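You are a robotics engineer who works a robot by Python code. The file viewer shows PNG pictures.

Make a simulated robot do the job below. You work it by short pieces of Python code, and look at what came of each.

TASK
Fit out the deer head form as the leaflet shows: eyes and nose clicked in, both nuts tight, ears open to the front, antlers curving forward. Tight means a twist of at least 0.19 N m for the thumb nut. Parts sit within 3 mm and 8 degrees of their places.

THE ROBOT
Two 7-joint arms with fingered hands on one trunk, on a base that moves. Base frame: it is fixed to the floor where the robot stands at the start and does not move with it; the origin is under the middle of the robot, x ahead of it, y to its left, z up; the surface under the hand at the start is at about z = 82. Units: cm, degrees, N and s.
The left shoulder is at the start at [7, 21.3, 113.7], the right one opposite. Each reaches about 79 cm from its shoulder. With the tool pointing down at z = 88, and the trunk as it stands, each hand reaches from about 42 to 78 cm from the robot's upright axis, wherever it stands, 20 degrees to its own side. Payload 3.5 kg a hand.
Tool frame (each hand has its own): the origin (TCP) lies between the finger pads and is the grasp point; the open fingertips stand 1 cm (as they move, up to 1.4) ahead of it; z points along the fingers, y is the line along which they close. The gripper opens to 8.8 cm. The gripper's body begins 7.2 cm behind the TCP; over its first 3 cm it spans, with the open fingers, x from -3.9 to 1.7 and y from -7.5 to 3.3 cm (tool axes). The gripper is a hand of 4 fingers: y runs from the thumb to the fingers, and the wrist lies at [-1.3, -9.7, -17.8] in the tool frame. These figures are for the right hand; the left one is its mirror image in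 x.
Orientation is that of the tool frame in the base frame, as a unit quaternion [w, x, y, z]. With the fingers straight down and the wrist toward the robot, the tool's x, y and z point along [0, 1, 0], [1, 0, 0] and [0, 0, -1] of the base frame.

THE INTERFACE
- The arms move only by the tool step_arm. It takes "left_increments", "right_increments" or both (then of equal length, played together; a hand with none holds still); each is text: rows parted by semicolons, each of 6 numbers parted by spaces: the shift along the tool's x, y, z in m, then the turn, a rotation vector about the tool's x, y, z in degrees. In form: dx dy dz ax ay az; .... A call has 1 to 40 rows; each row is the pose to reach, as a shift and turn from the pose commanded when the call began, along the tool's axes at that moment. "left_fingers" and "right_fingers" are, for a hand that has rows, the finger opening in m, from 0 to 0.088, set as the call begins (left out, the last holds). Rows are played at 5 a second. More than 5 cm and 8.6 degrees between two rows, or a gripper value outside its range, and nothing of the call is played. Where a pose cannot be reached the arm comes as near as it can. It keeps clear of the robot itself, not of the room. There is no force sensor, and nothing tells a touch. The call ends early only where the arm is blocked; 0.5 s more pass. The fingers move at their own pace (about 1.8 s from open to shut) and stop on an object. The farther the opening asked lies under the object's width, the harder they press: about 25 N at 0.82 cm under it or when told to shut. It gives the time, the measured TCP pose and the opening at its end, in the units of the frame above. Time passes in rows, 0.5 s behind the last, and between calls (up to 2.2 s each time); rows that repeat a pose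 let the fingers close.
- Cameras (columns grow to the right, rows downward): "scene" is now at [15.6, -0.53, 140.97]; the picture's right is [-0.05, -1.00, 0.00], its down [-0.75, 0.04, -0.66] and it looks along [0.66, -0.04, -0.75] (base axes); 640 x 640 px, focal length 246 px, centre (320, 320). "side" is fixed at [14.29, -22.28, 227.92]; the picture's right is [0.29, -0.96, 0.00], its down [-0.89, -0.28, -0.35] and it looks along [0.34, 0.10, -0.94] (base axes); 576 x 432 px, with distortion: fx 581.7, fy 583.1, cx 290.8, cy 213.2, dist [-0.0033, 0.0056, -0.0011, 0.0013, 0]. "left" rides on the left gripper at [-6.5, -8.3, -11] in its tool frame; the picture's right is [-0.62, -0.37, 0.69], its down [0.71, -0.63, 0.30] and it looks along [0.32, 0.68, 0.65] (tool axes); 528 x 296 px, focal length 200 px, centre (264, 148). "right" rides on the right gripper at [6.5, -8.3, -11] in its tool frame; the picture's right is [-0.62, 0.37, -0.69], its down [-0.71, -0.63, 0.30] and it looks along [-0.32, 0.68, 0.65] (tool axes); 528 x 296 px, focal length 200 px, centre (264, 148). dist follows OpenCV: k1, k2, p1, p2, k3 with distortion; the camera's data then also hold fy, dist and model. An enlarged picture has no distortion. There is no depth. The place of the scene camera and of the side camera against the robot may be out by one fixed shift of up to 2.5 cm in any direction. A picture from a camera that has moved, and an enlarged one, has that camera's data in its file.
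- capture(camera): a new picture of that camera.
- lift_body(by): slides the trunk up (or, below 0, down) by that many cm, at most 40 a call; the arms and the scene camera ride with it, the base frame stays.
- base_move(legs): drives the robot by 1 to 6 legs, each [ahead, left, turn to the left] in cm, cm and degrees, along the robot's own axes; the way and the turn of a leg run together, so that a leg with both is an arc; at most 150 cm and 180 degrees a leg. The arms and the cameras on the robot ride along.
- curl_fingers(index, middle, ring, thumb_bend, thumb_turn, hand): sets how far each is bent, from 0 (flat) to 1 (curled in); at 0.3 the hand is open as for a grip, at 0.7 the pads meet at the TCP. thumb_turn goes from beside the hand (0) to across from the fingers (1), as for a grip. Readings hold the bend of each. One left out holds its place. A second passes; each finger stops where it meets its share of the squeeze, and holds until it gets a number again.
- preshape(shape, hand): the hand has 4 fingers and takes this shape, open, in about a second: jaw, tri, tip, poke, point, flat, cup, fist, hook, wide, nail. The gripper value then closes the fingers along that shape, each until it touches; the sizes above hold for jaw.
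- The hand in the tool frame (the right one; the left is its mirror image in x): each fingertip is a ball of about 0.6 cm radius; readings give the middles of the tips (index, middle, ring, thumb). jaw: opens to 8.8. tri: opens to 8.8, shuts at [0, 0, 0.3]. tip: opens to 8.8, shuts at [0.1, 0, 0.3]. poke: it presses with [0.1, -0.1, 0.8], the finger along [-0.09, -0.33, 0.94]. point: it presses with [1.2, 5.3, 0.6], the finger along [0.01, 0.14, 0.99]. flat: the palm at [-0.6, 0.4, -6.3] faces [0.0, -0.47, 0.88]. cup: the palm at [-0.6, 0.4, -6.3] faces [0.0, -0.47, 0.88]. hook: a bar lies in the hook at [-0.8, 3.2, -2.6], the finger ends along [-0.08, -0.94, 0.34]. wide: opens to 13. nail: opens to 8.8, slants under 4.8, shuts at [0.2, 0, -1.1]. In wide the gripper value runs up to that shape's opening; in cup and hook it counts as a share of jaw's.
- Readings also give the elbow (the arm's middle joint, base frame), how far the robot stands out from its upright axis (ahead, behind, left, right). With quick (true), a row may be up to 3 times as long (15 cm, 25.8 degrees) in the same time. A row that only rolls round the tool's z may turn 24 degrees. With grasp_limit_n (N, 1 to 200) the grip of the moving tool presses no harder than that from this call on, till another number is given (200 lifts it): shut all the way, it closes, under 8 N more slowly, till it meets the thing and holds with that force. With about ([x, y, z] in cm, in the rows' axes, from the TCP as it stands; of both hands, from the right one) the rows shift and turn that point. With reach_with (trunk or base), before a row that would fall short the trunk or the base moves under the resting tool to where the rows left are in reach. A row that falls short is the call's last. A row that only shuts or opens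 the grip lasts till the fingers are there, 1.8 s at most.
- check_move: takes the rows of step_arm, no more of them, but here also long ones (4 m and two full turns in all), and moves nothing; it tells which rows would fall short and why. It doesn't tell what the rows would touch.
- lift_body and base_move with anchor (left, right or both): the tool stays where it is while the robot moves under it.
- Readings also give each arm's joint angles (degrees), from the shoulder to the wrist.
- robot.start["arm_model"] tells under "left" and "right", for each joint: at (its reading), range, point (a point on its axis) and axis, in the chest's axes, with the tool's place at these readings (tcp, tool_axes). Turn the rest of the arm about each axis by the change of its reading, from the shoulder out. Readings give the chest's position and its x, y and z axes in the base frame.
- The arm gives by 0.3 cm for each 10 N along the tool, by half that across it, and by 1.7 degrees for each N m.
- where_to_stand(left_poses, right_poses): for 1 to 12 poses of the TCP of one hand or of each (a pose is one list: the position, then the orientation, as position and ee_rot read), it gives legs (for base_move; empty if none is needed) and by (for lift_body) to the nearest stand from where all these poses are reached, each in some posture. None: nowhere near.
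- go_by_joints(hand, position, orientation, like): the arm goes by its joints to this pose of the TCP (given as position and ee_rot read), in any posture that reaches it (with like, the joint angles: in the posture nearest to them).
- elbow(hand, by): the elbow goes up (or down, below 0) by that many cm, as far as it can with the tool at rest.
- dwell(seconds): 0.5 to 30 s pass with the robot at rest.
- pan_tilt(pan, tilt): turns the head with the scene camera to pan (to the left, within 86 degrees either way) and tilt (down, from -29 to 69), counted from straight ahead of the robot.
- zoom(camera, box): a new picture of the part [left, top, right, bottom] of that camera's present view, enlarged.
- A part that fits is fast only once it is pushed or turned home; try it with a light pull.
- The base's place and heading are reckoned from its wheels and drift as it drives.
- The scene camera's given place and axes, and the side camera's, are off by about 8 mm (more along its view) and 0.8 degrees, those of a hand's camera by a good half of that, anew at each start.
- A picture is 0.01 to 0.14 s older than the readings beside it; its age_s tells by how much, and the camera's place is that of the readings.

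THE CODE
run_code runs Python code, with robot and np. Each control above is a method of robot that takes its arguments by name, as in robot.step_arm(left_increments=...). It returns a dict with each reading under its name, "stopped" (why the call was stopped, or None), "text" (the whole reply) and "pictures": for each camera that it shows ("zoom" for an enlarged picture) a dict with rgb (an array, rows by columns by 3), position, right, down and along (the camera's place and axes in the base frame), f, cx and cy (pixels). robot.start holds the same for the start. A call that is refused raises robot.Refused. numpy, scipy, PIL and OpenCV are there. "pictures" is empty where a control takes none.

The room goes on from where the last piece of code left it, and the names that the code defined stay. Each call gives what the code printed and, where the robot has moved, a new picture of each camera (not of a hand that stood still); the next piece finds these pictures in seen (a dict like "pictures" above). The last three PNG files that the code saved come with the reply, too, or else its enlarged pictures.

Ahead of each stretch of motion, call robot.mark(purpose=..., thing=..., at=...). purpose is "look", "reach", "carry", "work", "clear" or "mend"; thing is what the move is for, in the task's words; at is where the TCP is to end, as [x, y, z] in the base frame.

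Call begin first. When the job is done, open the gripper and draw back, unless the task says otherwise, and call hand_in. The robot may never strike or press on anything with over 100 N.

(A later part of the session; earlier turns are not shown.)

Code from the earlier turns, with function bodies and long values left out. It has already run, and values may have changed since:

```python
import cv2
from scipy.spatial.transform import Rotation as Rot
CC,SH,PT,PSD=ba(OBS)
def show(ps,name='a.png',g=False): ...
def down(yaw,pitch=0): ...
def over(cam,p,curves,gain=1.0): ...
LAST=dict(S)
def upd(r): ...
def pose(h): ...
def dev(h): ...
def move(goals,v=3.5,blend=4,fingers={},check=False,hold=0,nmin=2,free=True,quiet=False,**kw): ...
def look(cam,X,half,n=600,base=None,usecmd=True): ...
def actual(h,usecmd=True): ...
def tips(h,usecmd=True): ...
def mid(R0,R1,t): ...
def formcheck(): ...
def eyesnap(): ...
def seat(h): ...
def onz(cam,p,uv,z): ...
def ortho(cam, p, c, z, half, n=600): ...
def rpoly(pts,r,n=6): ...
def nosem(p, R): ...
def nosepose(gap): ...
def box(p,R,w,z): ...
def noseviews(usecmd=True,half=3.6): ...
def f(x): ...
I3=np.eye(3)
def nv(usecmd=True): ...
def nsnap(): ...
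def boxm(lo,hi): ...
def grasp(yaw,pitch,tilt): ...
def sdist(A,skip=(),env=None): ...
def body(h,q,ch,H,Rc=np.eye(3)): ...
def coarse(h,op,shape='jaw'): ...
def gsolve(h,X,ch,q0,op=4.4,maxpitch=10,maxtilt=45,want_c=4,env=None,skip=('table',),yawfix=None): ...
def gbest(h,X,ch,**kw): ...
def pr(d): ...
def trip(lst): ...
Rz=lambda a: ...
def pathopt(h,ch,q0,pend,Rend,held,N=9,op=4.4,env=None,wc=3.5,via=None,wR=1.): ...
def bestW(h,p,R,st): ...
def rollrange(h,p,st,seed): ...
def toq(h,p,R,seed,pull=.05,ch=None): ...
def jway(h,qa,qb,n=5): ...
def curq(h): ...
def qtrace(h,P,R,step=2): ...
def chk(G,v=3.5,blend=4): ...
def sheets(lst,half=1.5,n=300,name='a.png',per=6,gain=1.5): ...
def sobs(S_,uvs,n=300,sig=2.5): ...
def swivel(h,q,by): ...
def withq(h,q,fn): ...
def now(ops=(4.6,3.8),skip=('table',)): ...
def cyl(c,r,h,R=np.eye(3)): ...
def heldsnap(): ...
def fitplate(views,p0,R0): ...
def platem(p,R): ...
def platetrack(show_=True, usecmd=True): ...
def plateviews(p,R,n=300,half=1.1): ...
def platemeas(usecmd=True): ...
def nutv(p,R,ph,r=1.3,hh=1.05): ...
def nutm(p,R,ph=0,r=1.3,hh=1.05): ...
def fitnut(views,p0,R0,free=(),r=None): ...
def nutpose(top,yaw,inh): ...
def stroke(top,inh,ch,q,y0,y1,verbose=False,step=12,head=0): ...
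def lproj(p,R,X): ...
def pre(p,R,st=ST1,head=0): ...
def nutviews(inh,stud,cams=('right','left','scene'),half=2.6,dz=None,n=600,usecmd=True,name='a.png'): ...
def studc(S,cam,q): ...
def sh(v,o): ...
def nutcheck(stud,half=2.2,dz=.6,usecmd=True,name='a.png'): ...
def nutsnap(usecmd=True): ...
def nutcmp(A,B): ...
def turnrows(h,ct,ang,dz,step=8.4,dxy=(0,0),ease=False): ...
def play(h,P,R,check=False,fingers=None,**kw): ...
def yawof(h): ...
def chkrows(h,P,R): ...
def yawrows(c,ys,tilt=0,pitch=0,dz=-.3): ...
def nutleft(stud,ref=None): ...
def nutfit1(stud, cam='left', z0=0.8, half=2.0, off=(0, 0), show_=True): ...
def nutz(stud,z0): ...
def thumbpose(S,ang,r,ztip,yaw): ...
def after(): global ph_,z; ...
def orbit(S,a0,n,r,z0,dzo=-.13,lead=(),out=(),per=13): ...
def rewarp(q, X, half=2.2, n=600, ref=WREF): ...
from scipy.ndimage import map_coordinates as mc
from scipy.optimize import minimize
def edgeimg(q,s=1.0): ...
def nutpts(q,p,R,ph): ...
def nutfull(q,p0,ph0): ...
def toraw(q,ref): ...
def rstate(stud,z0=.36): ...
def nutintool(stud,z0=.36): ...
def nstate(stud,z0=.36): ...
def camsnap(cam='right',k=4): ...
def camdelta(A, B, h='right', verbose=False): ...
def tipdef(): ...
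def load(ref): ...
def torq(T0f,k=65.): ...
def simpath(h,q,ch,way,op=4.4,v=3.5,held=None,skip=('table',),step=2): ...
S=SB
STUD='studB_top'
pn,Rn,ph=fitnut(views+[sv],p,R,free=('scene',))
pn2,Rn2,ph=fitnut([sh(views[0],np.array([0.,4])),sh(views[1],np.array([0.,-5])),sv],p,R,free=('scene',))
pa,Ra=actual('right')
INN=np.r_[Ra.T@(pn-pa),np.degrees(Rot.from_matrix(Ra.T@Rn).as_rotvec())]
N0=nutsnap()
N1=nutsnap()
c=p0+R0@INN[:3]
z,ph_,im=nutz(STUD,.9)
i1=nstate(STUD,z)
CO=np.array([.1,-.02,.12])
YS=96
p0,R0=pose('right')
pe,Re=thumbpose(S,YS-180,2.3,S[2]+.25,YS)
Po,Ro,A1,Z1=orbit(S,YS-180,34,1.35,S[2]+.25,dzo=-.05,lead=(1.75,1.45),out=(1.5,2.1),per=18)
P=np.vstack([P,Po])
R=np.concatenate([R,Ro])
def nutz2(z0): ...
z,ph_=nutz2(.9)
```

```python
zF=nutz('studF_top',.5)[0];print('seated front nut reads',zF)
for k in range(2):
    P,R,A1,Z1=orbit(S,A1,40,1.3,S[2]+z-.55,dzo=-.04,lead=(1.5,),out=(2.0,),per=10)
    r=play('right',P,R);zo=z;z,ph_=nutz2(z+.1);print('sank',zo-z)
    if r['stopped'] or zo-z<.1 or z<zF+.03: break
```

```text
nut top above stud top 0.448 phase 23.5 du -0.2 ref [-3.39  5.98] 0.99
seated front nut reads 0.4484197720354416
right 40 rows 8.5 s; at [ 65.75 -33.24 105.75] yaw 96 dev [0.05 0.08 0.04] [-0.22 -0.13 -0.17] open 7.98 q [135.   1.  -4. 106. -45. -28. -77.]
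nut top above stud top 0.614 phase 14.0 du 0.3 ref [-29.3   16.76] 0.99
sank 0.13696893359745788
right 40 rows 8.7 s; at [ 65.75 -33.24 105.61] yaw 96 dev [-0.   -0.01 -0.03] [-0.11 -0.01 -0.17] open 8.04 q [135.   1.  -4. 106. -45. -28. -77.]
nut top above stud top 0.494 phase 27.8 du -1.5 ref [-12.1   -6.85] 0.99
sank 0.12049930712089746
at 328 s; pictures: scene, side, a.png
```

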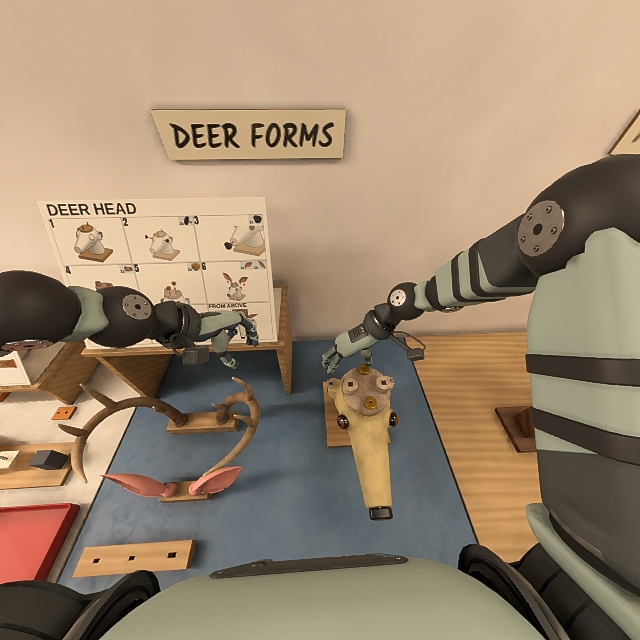

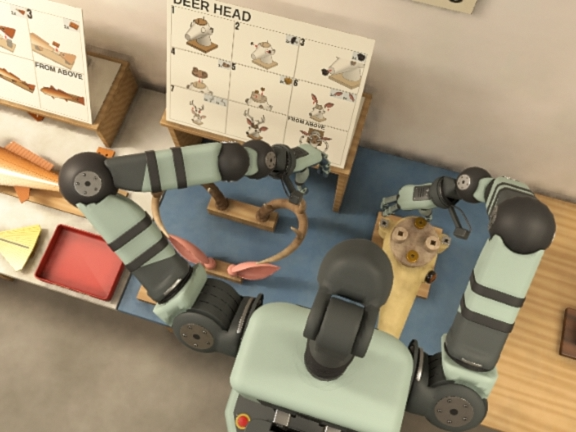

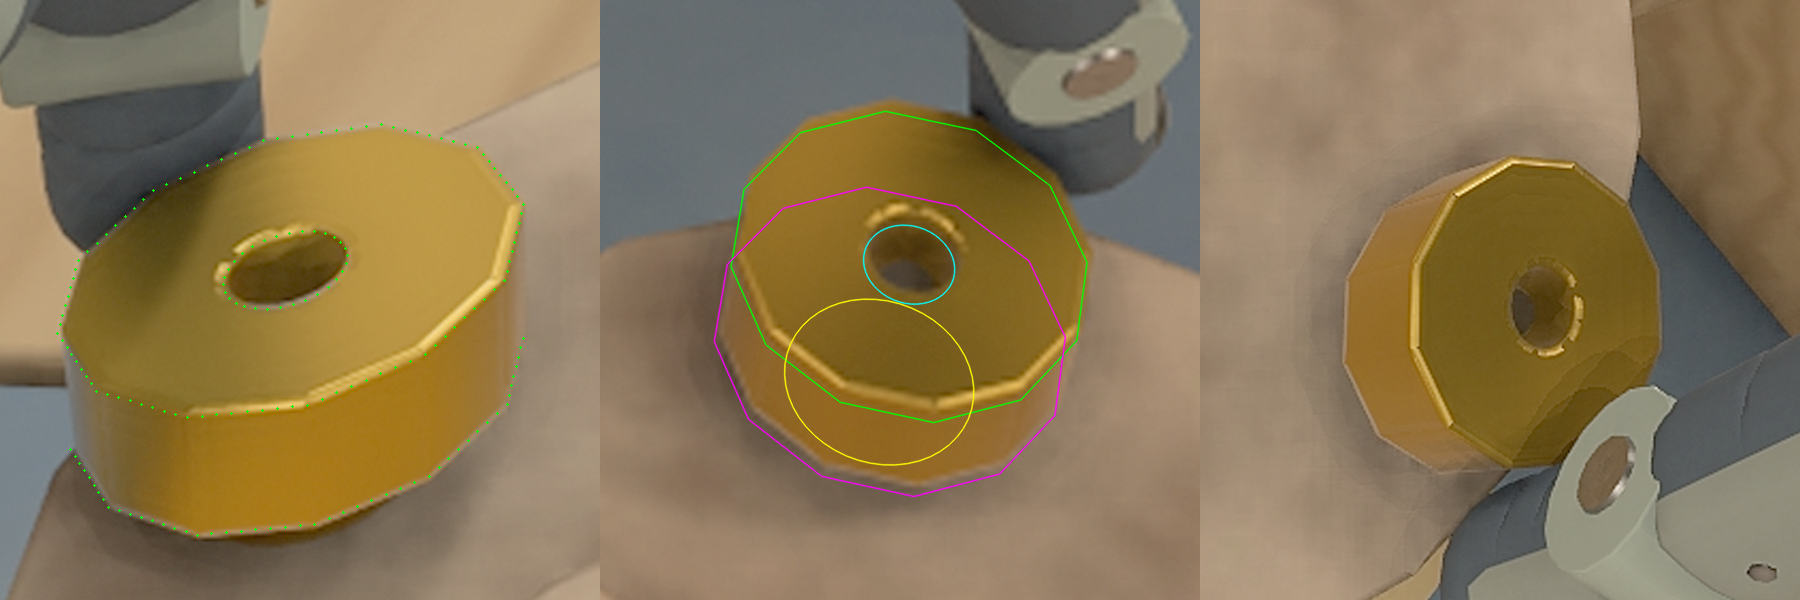

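```python
P,R,A1,Z1=orbit(S,A1,24,1.3,S[2]-.1,dzo=-.02,lead=(1.5,),out=(2.0,),per=12)
r=play('right',P,R);zo=z;z,ph_=nutz2(z+.1);print('sank',zo-z,'front',nutz('studF_top',.55)[0]);print(A1%360,tips('right')-S)
```

```text
right 24 rows 5.2 s; at [ 65.75 -33.24 105.57] yaw 96 dev [-0.05 -0.05  0.09] [-0.23 -0.01 -0.29] open 8.19 q [135.   1.  -4. 106. -45. -28. -77.]
nut top above stud top 0.448 phase 25.3 du 2.7 ref [-10.43   7.72] 0.99
nut top above stud top 0.436 phase 23.2 du -1.0 ref [-10.42   7.72] 0.99
sank 0.0456367182986776 front 0.43604768520472237
316.0 [[-0.06  7.94 -0.16]
 [ 1.35  8.21 -0.21]
 [ 3.23  2.87  4.82]
 [ 1.46 -1.44 -0.1 ]]
at 333 s; pictures: scene, side, a.png
```

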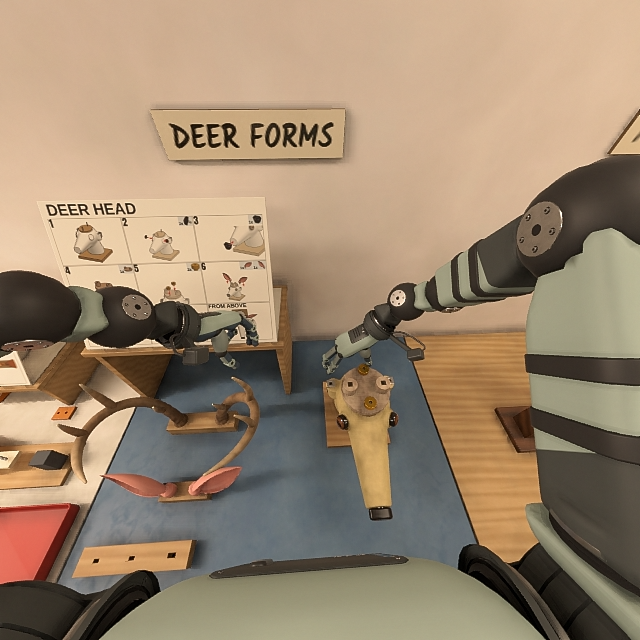

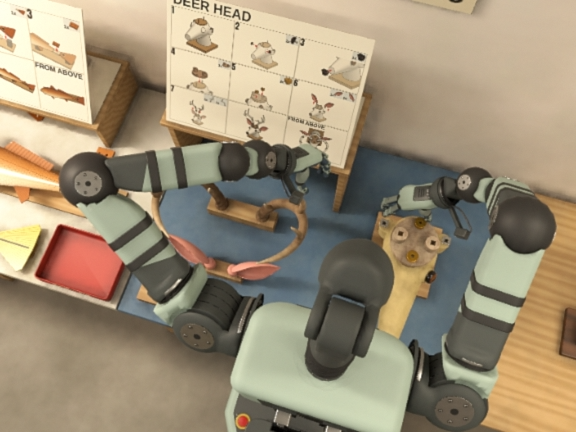

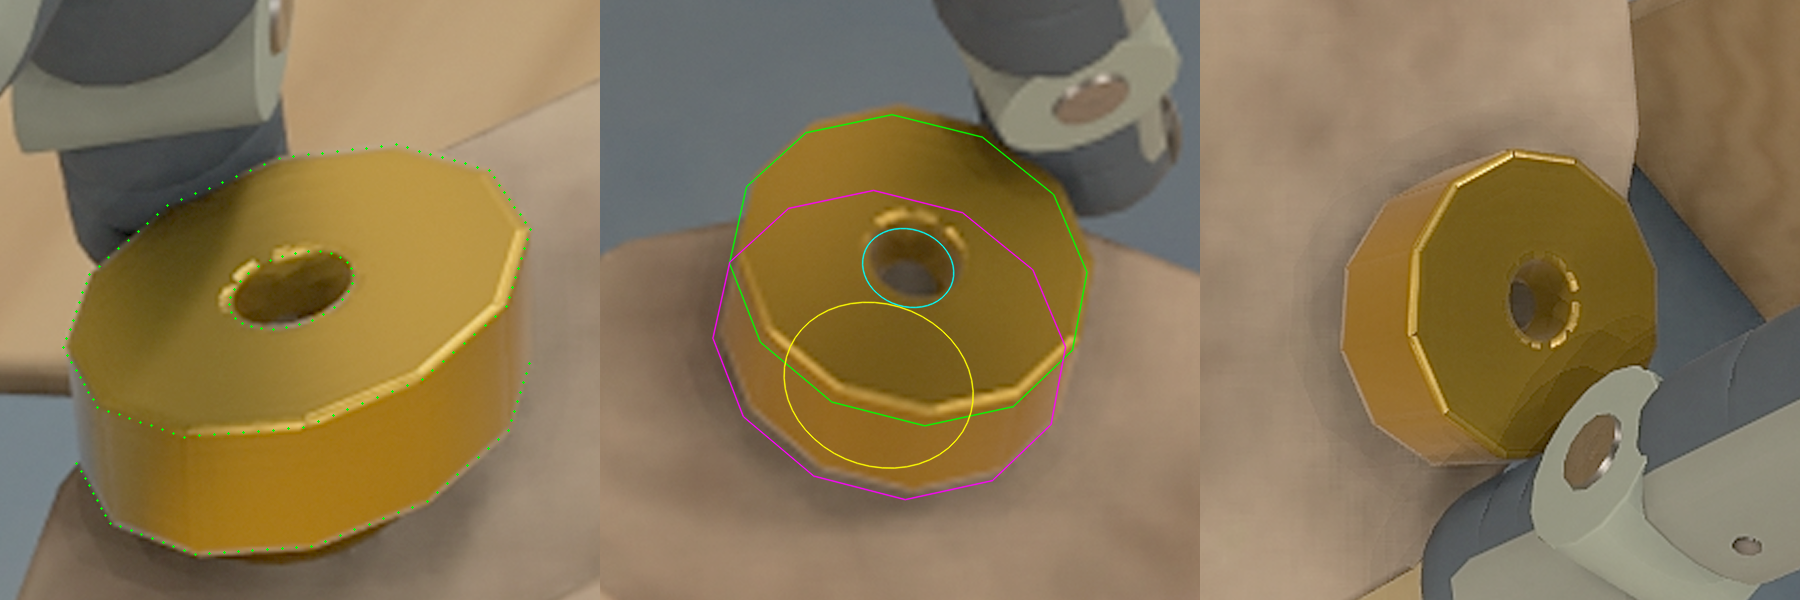

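```python
r=upd(robot.curl_fingers(index=.52,middle=1.0,thumb_bend=.3,hand='right'));print(LAST['right_fingertips'])
Rr=down(96);pst=S+CO+[0,0,.33-.20]-Rr@np.array([.45,-.2,0]);p0,_=pose('right')
r=play('right',np.array([p0+(pst-p0)*t for t in(.25,.6,.88,1)]),np.array([Rr]*4),grasp_limit_n=25)
ims=[nstate(STUD)];REF=dict(dev=dev('right')[0],chest=np.array(LAST['chest position']));T0=nutintool(STUD)[0];Tf=T0.copy()
r=upd(robot.curl_fingers(index=.8,hand='right'));ims.append(nstate(STUD));torq(Tf)
def drag(d,n=2):
    global Tf
    p0,R0=pose('right');d=np.array(d,float);Tf=Tf-d
    r=play('right',np.array([p0+R0@d*(k+1)/n for k in range(n)]),np.array([R0]*n));im=nstate(STUD);torq(Tf);return im
ims.append(drag([-.7,-.4,0],3))
show(ims+[over('scene',look('scene',S+[0,0,-.2],2.6,450),[],1.6)])
```

```text
[[0.55, 3.92, 0.47], [-0.91, 2.6, 0.29], [-2.13, -0.65, -4.72], [0.03, -4.97, 0.08]]
right 4 rows 1.4 s; at [ 65.2  -36.33 105.62] yaw 96 dev [0.23 0.05 0.15] [-0.11 -0.01 -0.17] open 6.1 q [136.   4.  -8. 107. -46. -30. -81.]
yaw 96.0 phase 25.0 phase-yaw 19.0 nut in tool [ 0.2  -0.15 -0.25] dev [0.23 0.05 0.15] [-0.11 -0.01 -0.17] tips [[0.49, 2.61, 0.35], [-0.79, -1.35, -3.2], [0.03, -4.97, 0.08]] chest [21.48, -23.82, 126.99]
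yaw 96.0 phase 25.2 phase-yaw 19.2 nut in tool [ 0.17 -0.61 -0.3 ] dev [0.36 0.55 0.18] [-0.23 -0.01 -0.29] tips [[0.58, 0.9, -0.04], [-0.82, -0.61, -4.78], [0.03, -4.97, 0.08]] chest [21.37, -23.6, 127.03]
   shift [0.03 0.46] normal 30 N tangent -6 N torque -0.07 tip-nut [0.41 1.51]
   shift [0.14 0.5 ] normal 34 N tangent 0 N torque 0.00 tip-nut [0.41 1.51]
right 3 rows 0.9 s; at [ 65.94 -36.66 105.62] yaw 96 dev [0.49 0.67 0.08] [-0.35  0.1  -0.4 ] open 4.68 q [135.   4.  -8. 106. -46. -30. -81.]
yaw 96.0 phase 25.5 phase-yaw 19.5 nut in tool [ 0.62 -0.41 -0.24] dev [0.49 0.67 0.08] [-0.35  0.1  -0.4 ] tips [[0.69, 1.08, 0.11], [-0.82, -0.61, -4.78], [0.03, -4.97, 0.08]] chest [21.29, -23.6, 127.0]
   shift [0.28 0.66] normal 44 N tangent 16 N torque 0.21 tip-nut [0.07 1.49]
   shift [0.26 0.61] normal 41 N tangent 15 N torque 0.20 tip-nut [0.07 1.49]
at 338 s; pictures: scene, right, side, a.png
```

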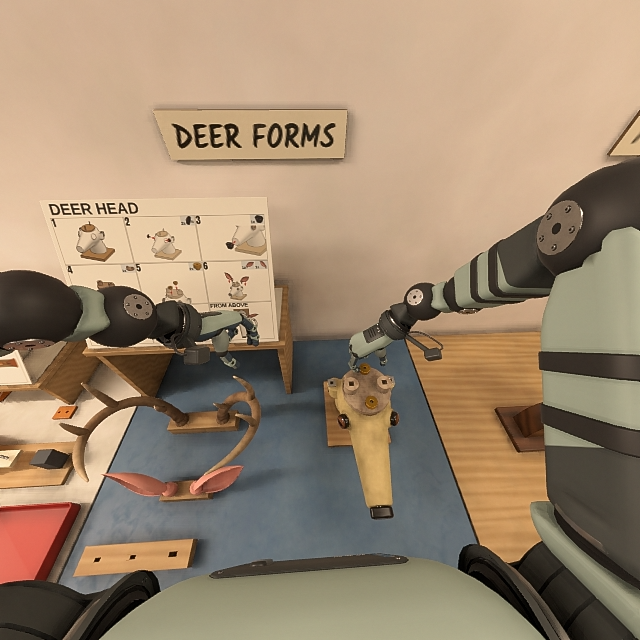

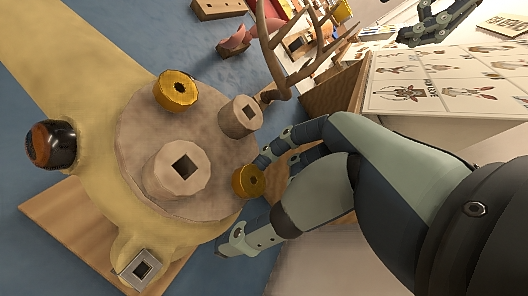

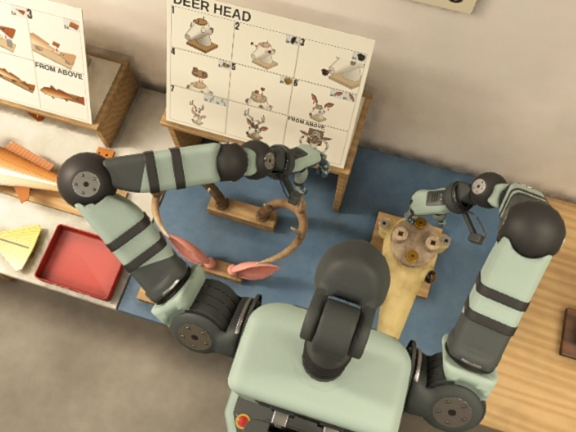

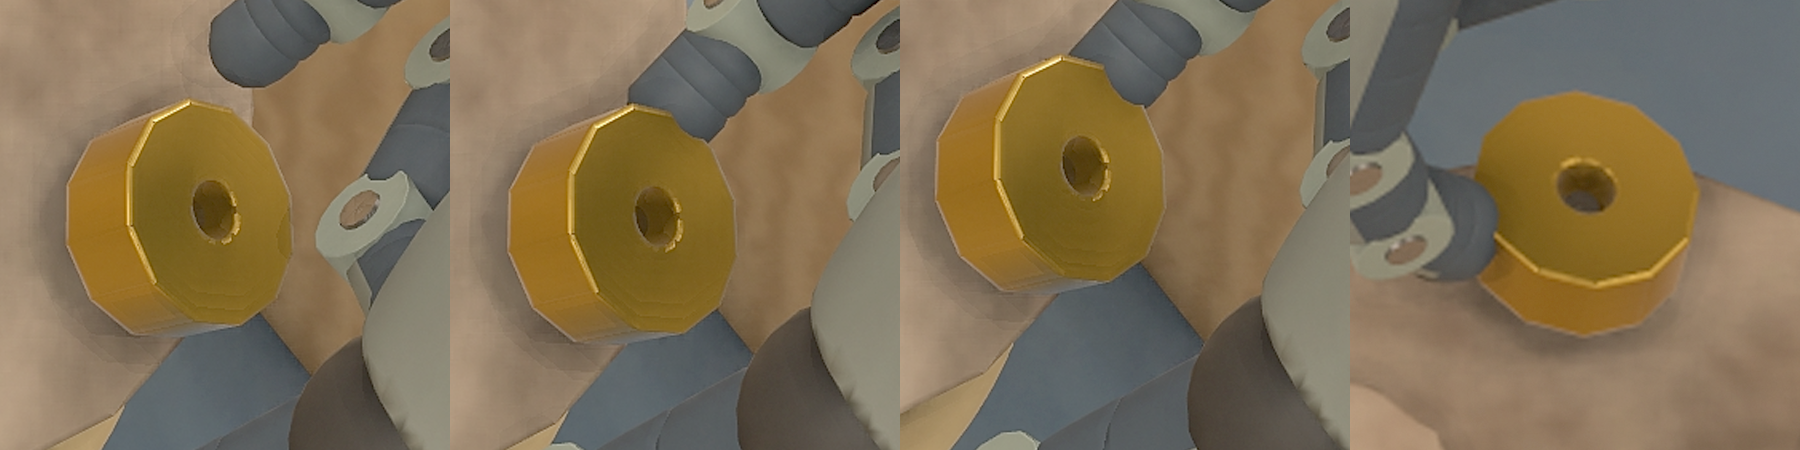

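```python
def holeim(): return over('scene',look('scene',S+[0,0,.33],.75,300),[],1.8)
ims=[];hs=[holeim()]
for d in([-.25,-.1,0],[-.2,-.15,0]):
    ims.append(drag(d));hs.append(holeim())
show(ims+[over('scene',look('scene',S+[0,0,-.2],2.6,450),[],1.6)]);show(hs,'b.png')
```

```text
right 2 rows 0.8 s; at [ 66.2  -36.73 105.62] yaw 96 dev [ 0.36  0.52 -0.01] [-0.46  0.09 -0.4 ] open 4.82 q [135.   4.  -8. 105. -46. -31. -80.]
yaw 96.0 phase 23.8 phase-yaw 17.8 nut in tool [ 1.   -0.31 -0.21] dev [ 0.36  0.52 -0.01] [-0.46  0.09 -0.4 ] tips [[0.79, 1.23, 0.11], [-0.82, -0.61, -4.78], [0.03, -4.97, 0.08]] chest [21.28, -23.59, 127.0]
   shift [0.16 0.66] normal 41 N tangent 16 N torque 0.20 tip-nut [-0.21  1.54]
   shift [0.13 0.47] normal 29 N tangent 12 N torque 0.16 tip-nut [-0.21  1.54]
right 2 rows 0.9 s; at [ 66.41 -36.86 105.62] yaw 96 dev [0.47 0.56 0.01] [-0.58  0.08 -0.4 ] open 4.95 q [134.   5.  -8. 104. -46. -32. -80.]
yaw 96.0 phase 18.6 phase-yaw 12.6 nut in tool [ 1.24 -0.18 -0.15] dev [0.47 0.56 0.01] [-0.58  0.08 -0.4 ] tips [[0.9, 1.38, 0.1], [-0.82, -0.61, -4.78], [0.03, -4.97, 0.08]] chest [21.32, -23.55, 127.0]
   shift [0.11 0.68] normal 42 N tangent 17 N torque 0.21 tip-nut [-0.34  1.56]
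   shift [0.24 0.51] normal 29 N tangent 22 N torque 0.29 tip-nut [-0.34  1.56]
at 339 s; pictures: scene, right, side, a.png, b.png
```

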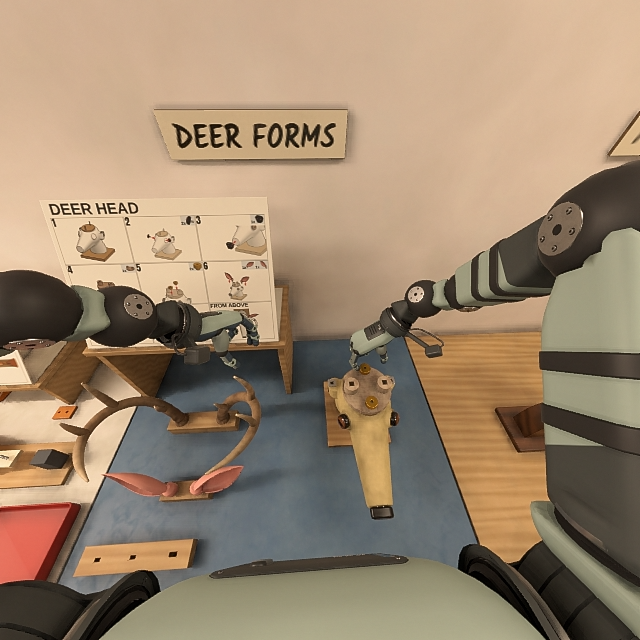

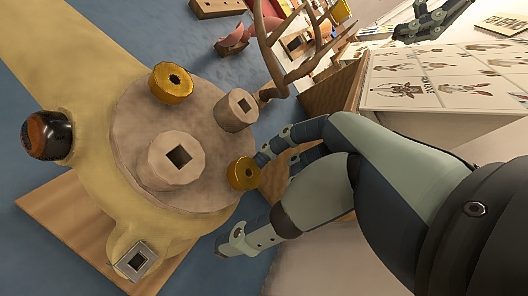

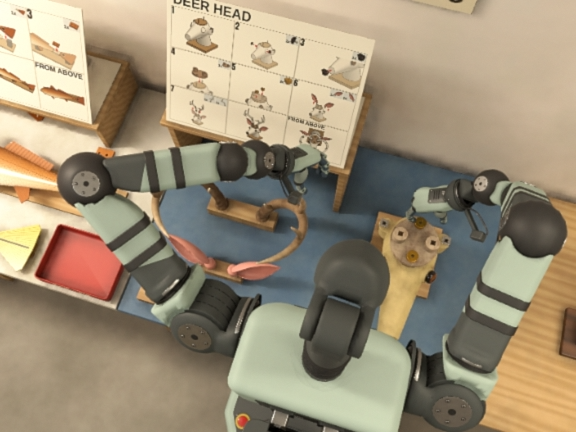

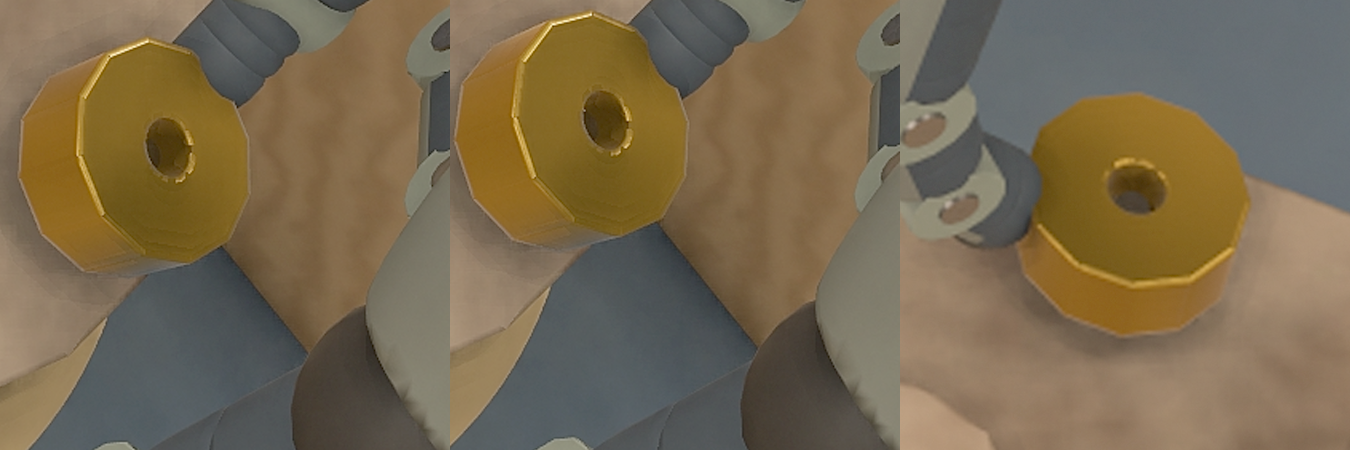

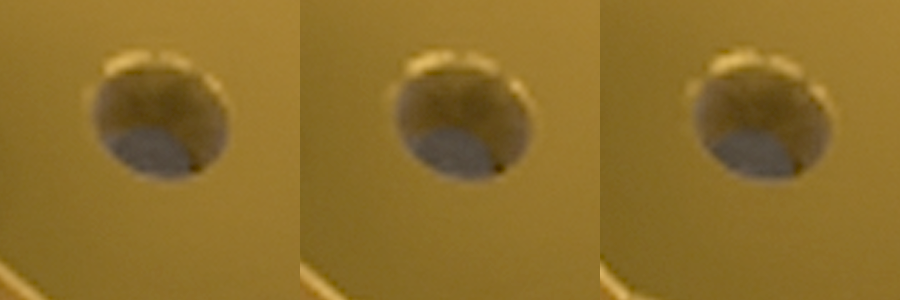

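```python
ims=[];hs=[holeim()]
for d in([-.2,-.45,0],[-.1,-.45,0]):
    ims.append(drag(d));hs.append(holeim());print(LAST['right_bend'])
show(ims+[over('scene',look('scene',S+[0,0,-.2],2.6,450),[],1.6)]);show(hs,'b.png')
```

```text
right 2 rows 0.9 s; at [ 66.66 -37.28 105.62] yaw 96 dev [-0.06  0.55 -0.06] [-0.57 -0.15 -0.06] open 5.12 q [134.   5.  -8. 103. -47. -32. -80.]
yaw 96.0 phase 15.9 phase-yaw 9.9 nut in tool [ 1.88  0.5  -0.15] dev [-0.06  0.55 -0.06] [-0.57 -0.15 -0.06] tips [[0.71, 1.46, 0.17], [-0.82, -0.61, -4.78], [0.03, -4.97, 0.08]] chest [21.48, -23.54, 126.95]
   shift [-0.33  0.45] normal 35 N tangent 9 N torque 0.12 tip-nut [-1.17  0.96]
   shift [-0.28  0.5 ] normal 35 N tangent 13 N torque 0.17 tip-nut [-1.17  0.96]
[0.63, 1.0, 0.95, 0.36, 0.98]
right 2 rows 0.7 s; at [ 66.81 -37.72 105.62] yaw 96 dev [-0.08  0.74 -0.11] [-0.45 -0.14 -0.06] open 5.29 q [134.   6.  -8. 103. -47. -32. -80.]
yaw 96.0 phase 13.6 phase-yaw 7.6 nut in tool [ 1.93  0.67 -0.13] dev [-0.08  0.74 -0.11] [-0.45 -0.14 -0.06] tips [[0.71, 1.71, 0.25], [-0.82, -0.61, -4.78], [0.03, -4.97, 0.08]] chest [21.49, -23.41, 126.94]
   shift [-0.28  0.73] normal 44 N tangent 25 N torque 0.31 tip-nut [-1.22  1.04]
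   shift [-0.31  0.68] normal 44 N tangent 21 N torque 0.27 tip-nut [-1.22  1.04]
[0.6, 1.0, 0.95, 0.36, 0.98]
at 341 s; pictures: scene, right, side, a.png, b.png
```

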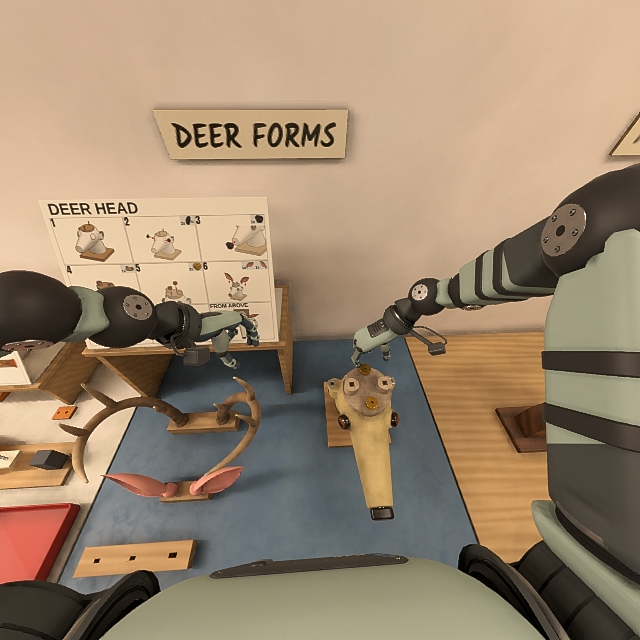

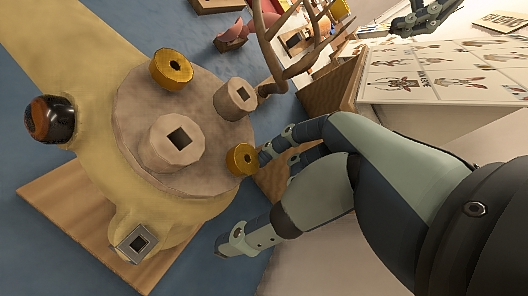

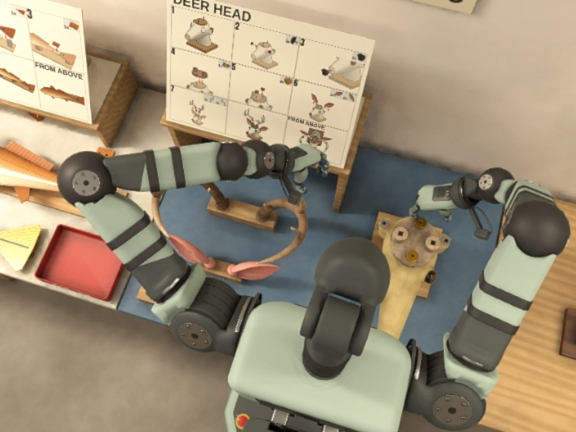

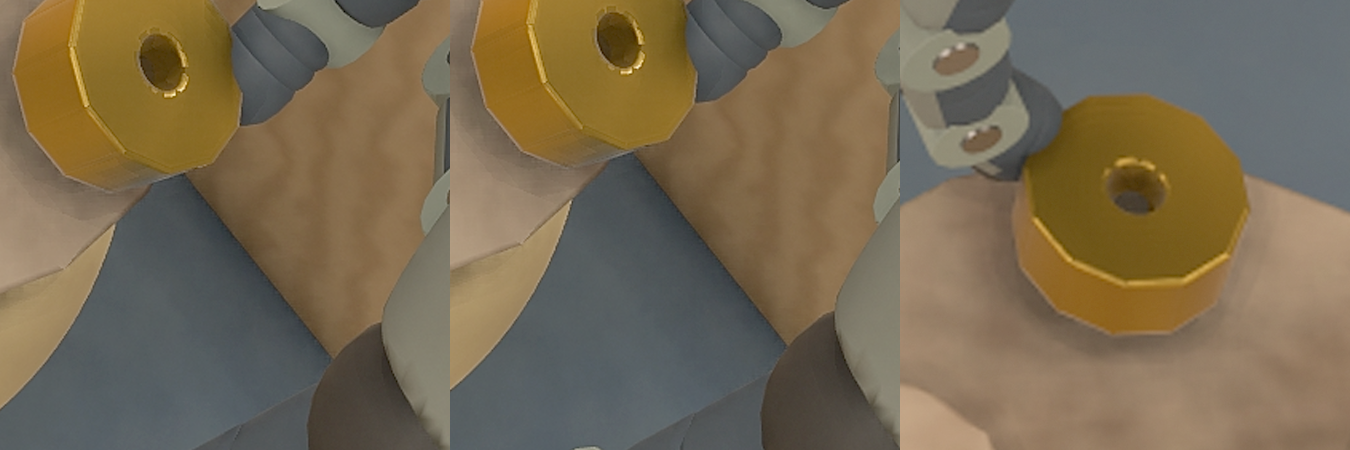

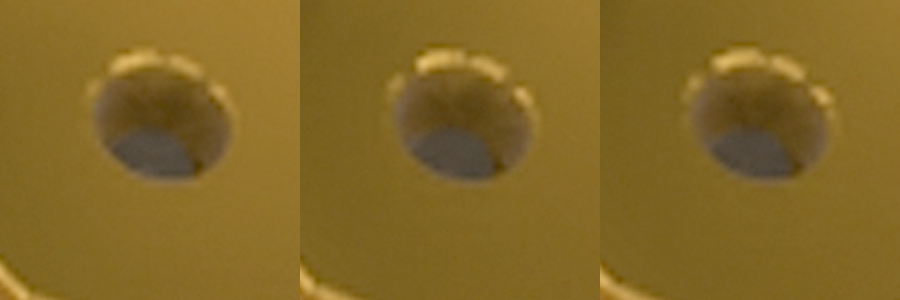

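```python
r=upd(robot.curl_fingers(index=.5,thumb_bend=.5,thumb_turn=.89,hand='right'));print(LAST['right_fingertips'],LAST['right_bend'])
t,_=nutintool(STUD);print(t,Tf)
p0,R0=pose('right');d=(t-np.array([.95,-.1,t[2]]))
r=play('right',np.array([p0+R0@d*k for k in(.3,.7,1)]),np.array([R0]*3))
ims=[nstate(STUD)];REF=dict(dev=dev('right')[0],chest=np.array(LAST['chest position']));T0=nutintool(STUD)[0];Tf=T0.copy();hs=[holeim()]
r=upd(robot.curl_fingers(thumb_bend=.8,hand='right'));ims.append(nstate(STUD));load(REF);print('shift',Tf-nutintool(STUD)[0]);hs.append(holeim())
show(ims+[over('scene',look('scene',S+[0,0,-.2],2.6,450),[],1.6)]);show(hs,'b.png')
```

```text
[[0.56, 2.99, 0.36], [-0.82, -0.61, -4.78], [-2.13, -0.65, -4.72], [1.32, -3.06, 0.15]] [0.48, 1.0, 0.95, 0.49, 0.92]
[ 1.71  1.5  -0.21] [ 1.65  1.4  -0.25]
right 3 rows 1.0 s; at [ 65.88 -36.21 105.62] yaw 96 dev [0.17 0.22 0.09] [-0.11 -0.12 -0.06] open 4.38 q [135.   4.  -7. 106. -46. -30. -80.]
yaw 96.0 phase 13.6 phase-yaw 7.6 nut in tool [ 0.9  -0.24 -0.24] dev [0.17 0.22 0.09] [-0.11 -0.12 -0.06] tips [[0.61, 2.74, 0.42], [-0.82, -0.61, -4.78], [1.32, -3.06, 0.15]] chest [21.43, -23.69, 126.97]
yaw 96.0 phase 13.8 phase-yaw 7.8 nut in tool [ 0.8   0.95 -0.36] dev [ 0.15 -1.16  0.32] [0.34 0.13 0.06] tips [[0.61, 2.74, 0.42], [-0.82, -0.61, -4.78], [1.13, -0.67, 0.22]] chest [21.4, -24.32, 127.04]
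  hand shift (tool) [-0.02 -1.38  0.23] chest shift (tool axes) [ 0.1  -0.62 -0.07] q [135.2, 4.1, -8.0, 105.4, -45.6, -30.8, -80.8] bend [0.5, 1.0, 0.95, 0.69, 0.95]
shift [ 0.11 -1.19  0.11]
at 344 s; pictures: scene, right, left, side, a.png, b.png
```

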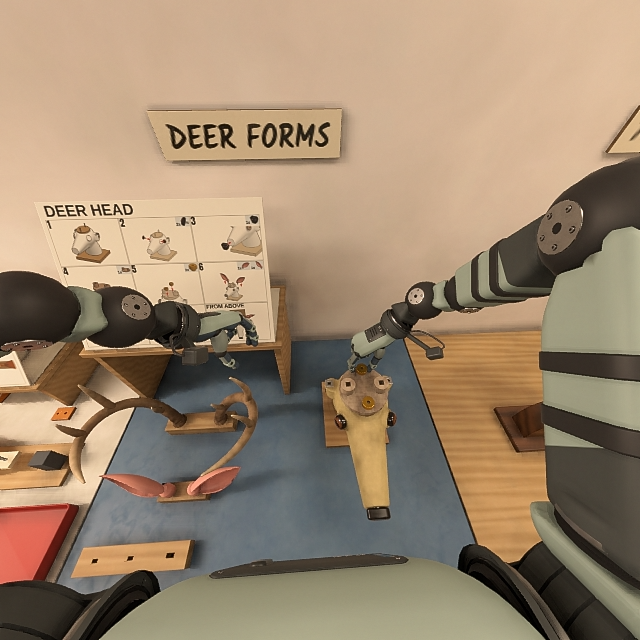

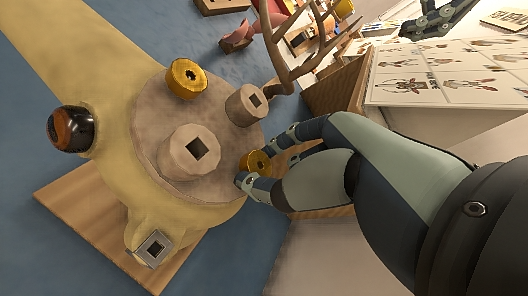

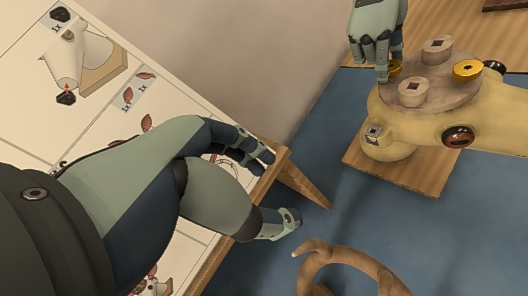

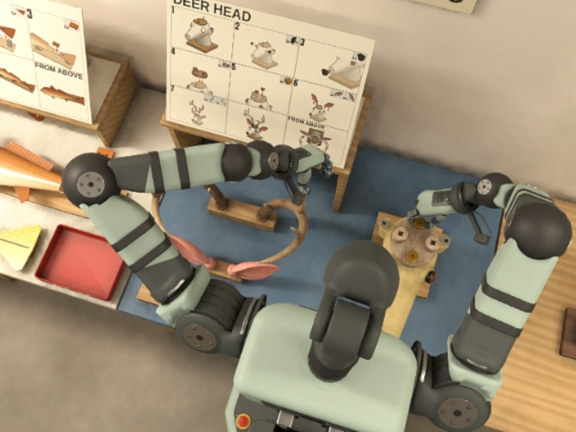

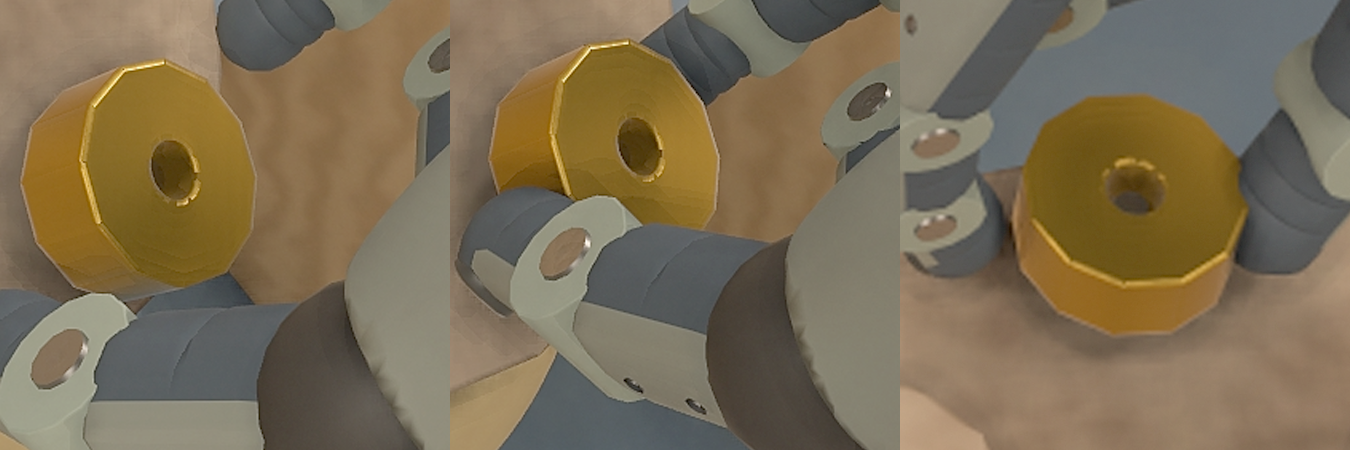

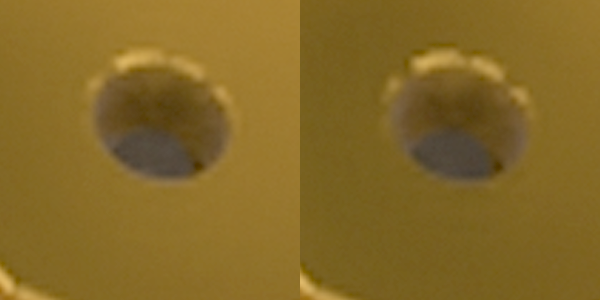

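```python
KA=19.5
def torq(T0f,k=KA,fi=3):
    t,ph=nutintool(STUD);sh=(T0f-t)[:2];sh2=(dev('right')[0]-REF['dev'])[:2];tip=np.array(LAST['right_fingertips'][fi])[:2];r_=tip-t[:2];n=r_/np.linalg.norm(r_)
    for s_ in(sh,sh2):
        F=-k*s_;print('   shift',s_,'normal %.0f N tangent %.0f N torque %.2f'%(-F@n,n[0]*F[1]-n[1]*F[0],.0128*(n[0]*F[1]-n[1]*F[0])),'tip-nut',r_,'lead %.0f'%np.degrees(np.arctan2(r_[0],-r_[1])))
def sphase():
    z_,ph,du,im=nutfit2(STUD);return ph
def scenephase(stud):
    S=PT[stud];q=look('scene',S+[0,0,0],2.2,600);best_=None
    for ph0 in(0,10,20):
        x=np.array([0,-5,ph0],float)
        for s in(10,4,1.5):
            E=edgeimg(q,s);f=lambda x:-mc(E,(nutpts(q,S+[0,0,.4],I3,x[2])+x[:2]).T[::-1],order=1).mean()
            o=minimize(f,x,method='Nelder-Mead',options=dict(initial_simplex=x+np.vstack([np.zeros(3),np.diag([6,6,3])])));x=o.x
        if best_ is None or o.fun<best_.fun: best_=o
    return round(best_.x[2]%30,1)
torq(Tf);print('scene phase',scenephase(STUD));ims=[];hs=[holeim()]
for d in([.6,.9,0],[.5,.7,0]):
    ims.append(drag(d,3));hs.append(holeim());print(LAST['right_bend'],'scene phase',scenephase(STUD))
show(ims+[over('scene',look('scene',S+[0,0,-.2],2.6,450),[],1.6)]);show(hs,'b.png')
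```

```text
shift [ 0.11 -1.19] normal 23 N tangent 3 N torque 0.03 tip-nut [ 0.33 -1.62] lead 12
   shift [-0.02 -1.38] normal 26 N tangent 6 N torque 0.07 tip-nut [ 0.33 -1.62] lead 12
scene phase 14.6
right 3 rows 1.0 s; at [ 65.19 -35.38 105.62] yaw 96 dev [ 0.02 -1.39  0.02] [0.57 0.03 0.06] open 2.6 q [136.   3.  -7. 107. -45. -30. -80.]
yaw 96.0 phase 11.9 phase-yaw 5.9 nut in tool [ 0.41  0.42 -0.22] dev [ 0.02 -1.39  0.02] [0.57 0.03 0.06] tips [[0.61, 2.74, 0.42], [-0.82, -0.61, -4.78], [0.89, -1.3, 0.44]] chest [21.35, -24.52, 127.04]
   shift [-0.11 -1.55] normal 29 N tangent 10 N torque 0.13 tip-nut [ 0.48 -1.71] lead 15
   shift [-0.15 -1.62] normal 30 N tangent 11 N torque 0.14 tip-nut [ 0.48 -1.71] lead 15
[0.5, 1.0, 0.95, 0.68, 0.97] scene phase 15.0
right 3 rows 1.7 s; at [ 64.62 -34.74 105.62] yaw 96 dev [ 0.17 -0.1   0.02] [-0.11 -0.01 -0.17] open 0.24 q [137.   2.  -6. 109. -45. -28. -80.]
yaw 96.0 phase 29.8 phase-yaw 23.8 nut in tool [-0.18 -1.61 -0.21] dev [ 0.17 -0.1   0.02] [-0.11 -0.01 -0.17] tips [[0.61, 2.74, 0.42], [-0.82, -0.61, -4.78], [0.7, 2.01, -1.28]] chest [21.47, -23.71, 127.1]
   shift [-0.02 -0.23] normal -4 N tangent 1 N torque 0.01 tip-nut [0.88 3.62] lead 166
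   shift [ 0.01 -0.32] normal -6 N tangent 2 N torque 0.02 tip-nut [0.88 3.62] lead 166
[0.5, 1.0, 0.95, 0.98, 0.95] scene phase 0.6
at 347 s; pictures: scene, right, left, side, a.png, b.png
```

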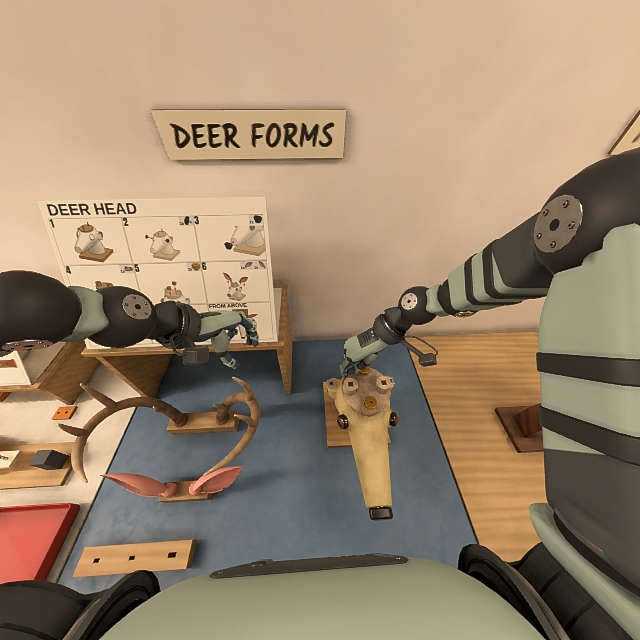

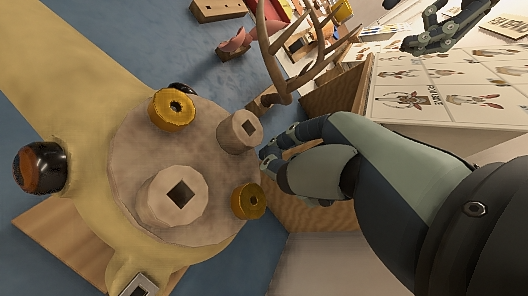

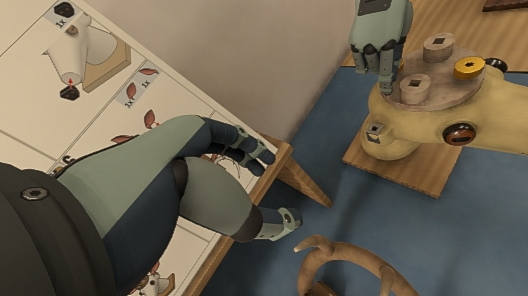

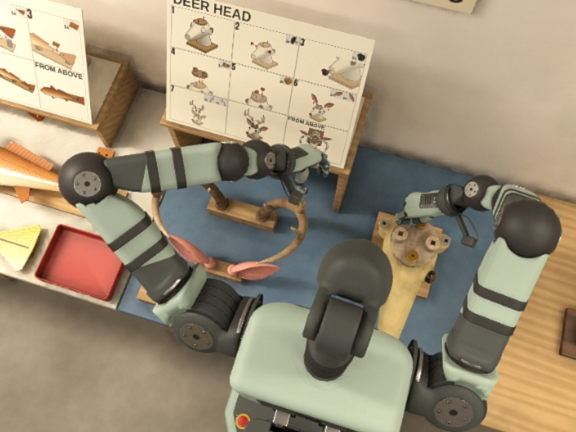

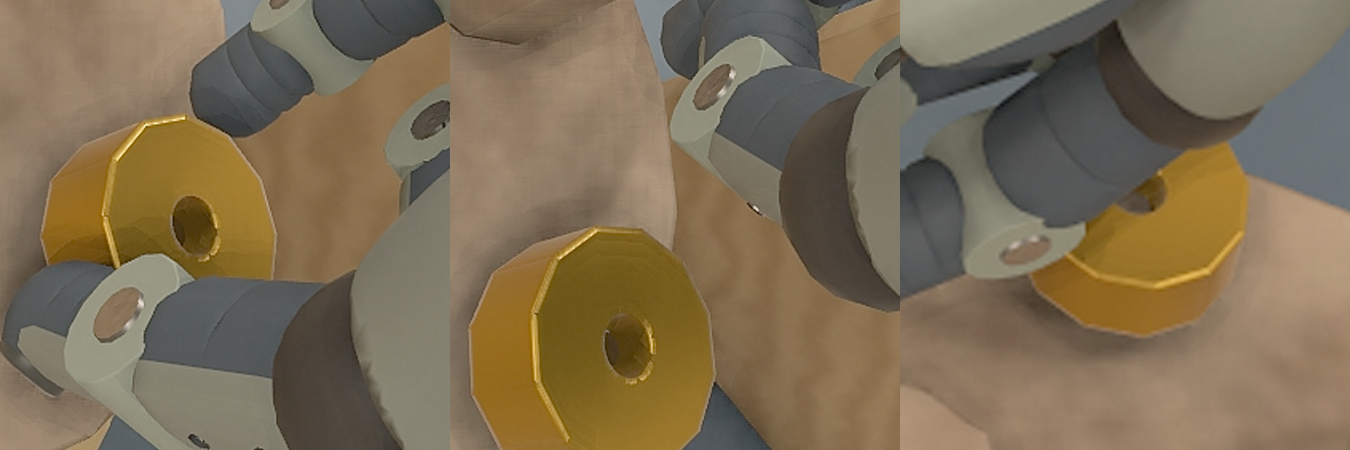

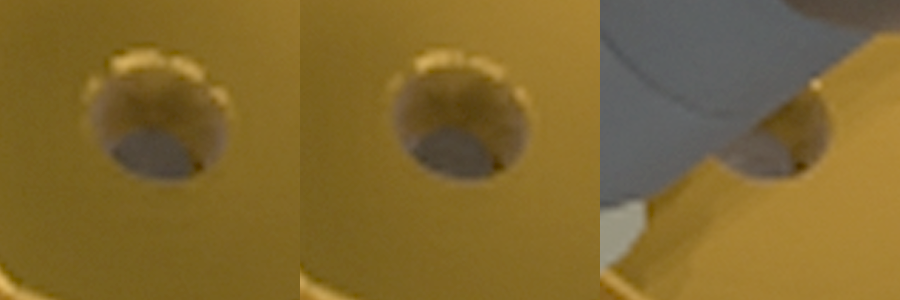

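```python
def placenut(stud,tgt,yaw,ref):
    # pose that puts the nut's top at tgt in the tool; ref = the nut's top in the commanded frame
    R=down(yaw);return ref-R@np.array(tgt,float),R
t,ph=nutintool(STUD);p0,R0=pose('right');NB=p0+R0@t;print(NB-S,ph)
YG=90+((ph+15)%30-15)
pg,Rg=placenut(STUD,[1.17,-.4,-.45],YG,NB)
r=play('right',np.array([p0+[0,0,1.0],(p0+pg)/2+[0,0,1.8],pg+[0,0,2.0]]),np.array([R0,mid(R0,Rg,.5),Rg]))
r=upd(robot.curl_fingers(index=.52,thumb_bend=.45,thumb_turn=.86,hand='right'));print(LAST['right_fingertips'],LAST['right_bend'])
ims=[nstate(STUD)];show(ims)
```

```text
[0.29 0.24 0.46] 29.849091269790115
right 3 rows 1.9 s; at [ 66.13 -35.92 107.37] yaw 90 dev [-0.13  0.05 -0.05] [-0.    0.11 -0.01] open 0.24 q [139.   4.  -7. 108. -44. -28. -75.]
[[0.54, 2.61, 0.47], [-0.82, -0.61, -4.78], [-2.13, -0.65, -4.72], [1.69, -3.42, 0.15]] [0.51, 1.0, 0.95, 0.49, 0.88]
yaw 89.8 phase 28.6 phase-yaw 28.8 nut in tool [ 1.33 -0.7   1.6 ] dev [-0.12  0.05 -0.05] [-0.11  0.11 -0.01] tips [[0.54, 2.61, 0.47], [-0.82, -0.61, -4.78], [1.69, -3.42, 0.15]] chest [21.45, -23.83, 126.93]
at 350 s; pictures: scene, right, side, a.png
```

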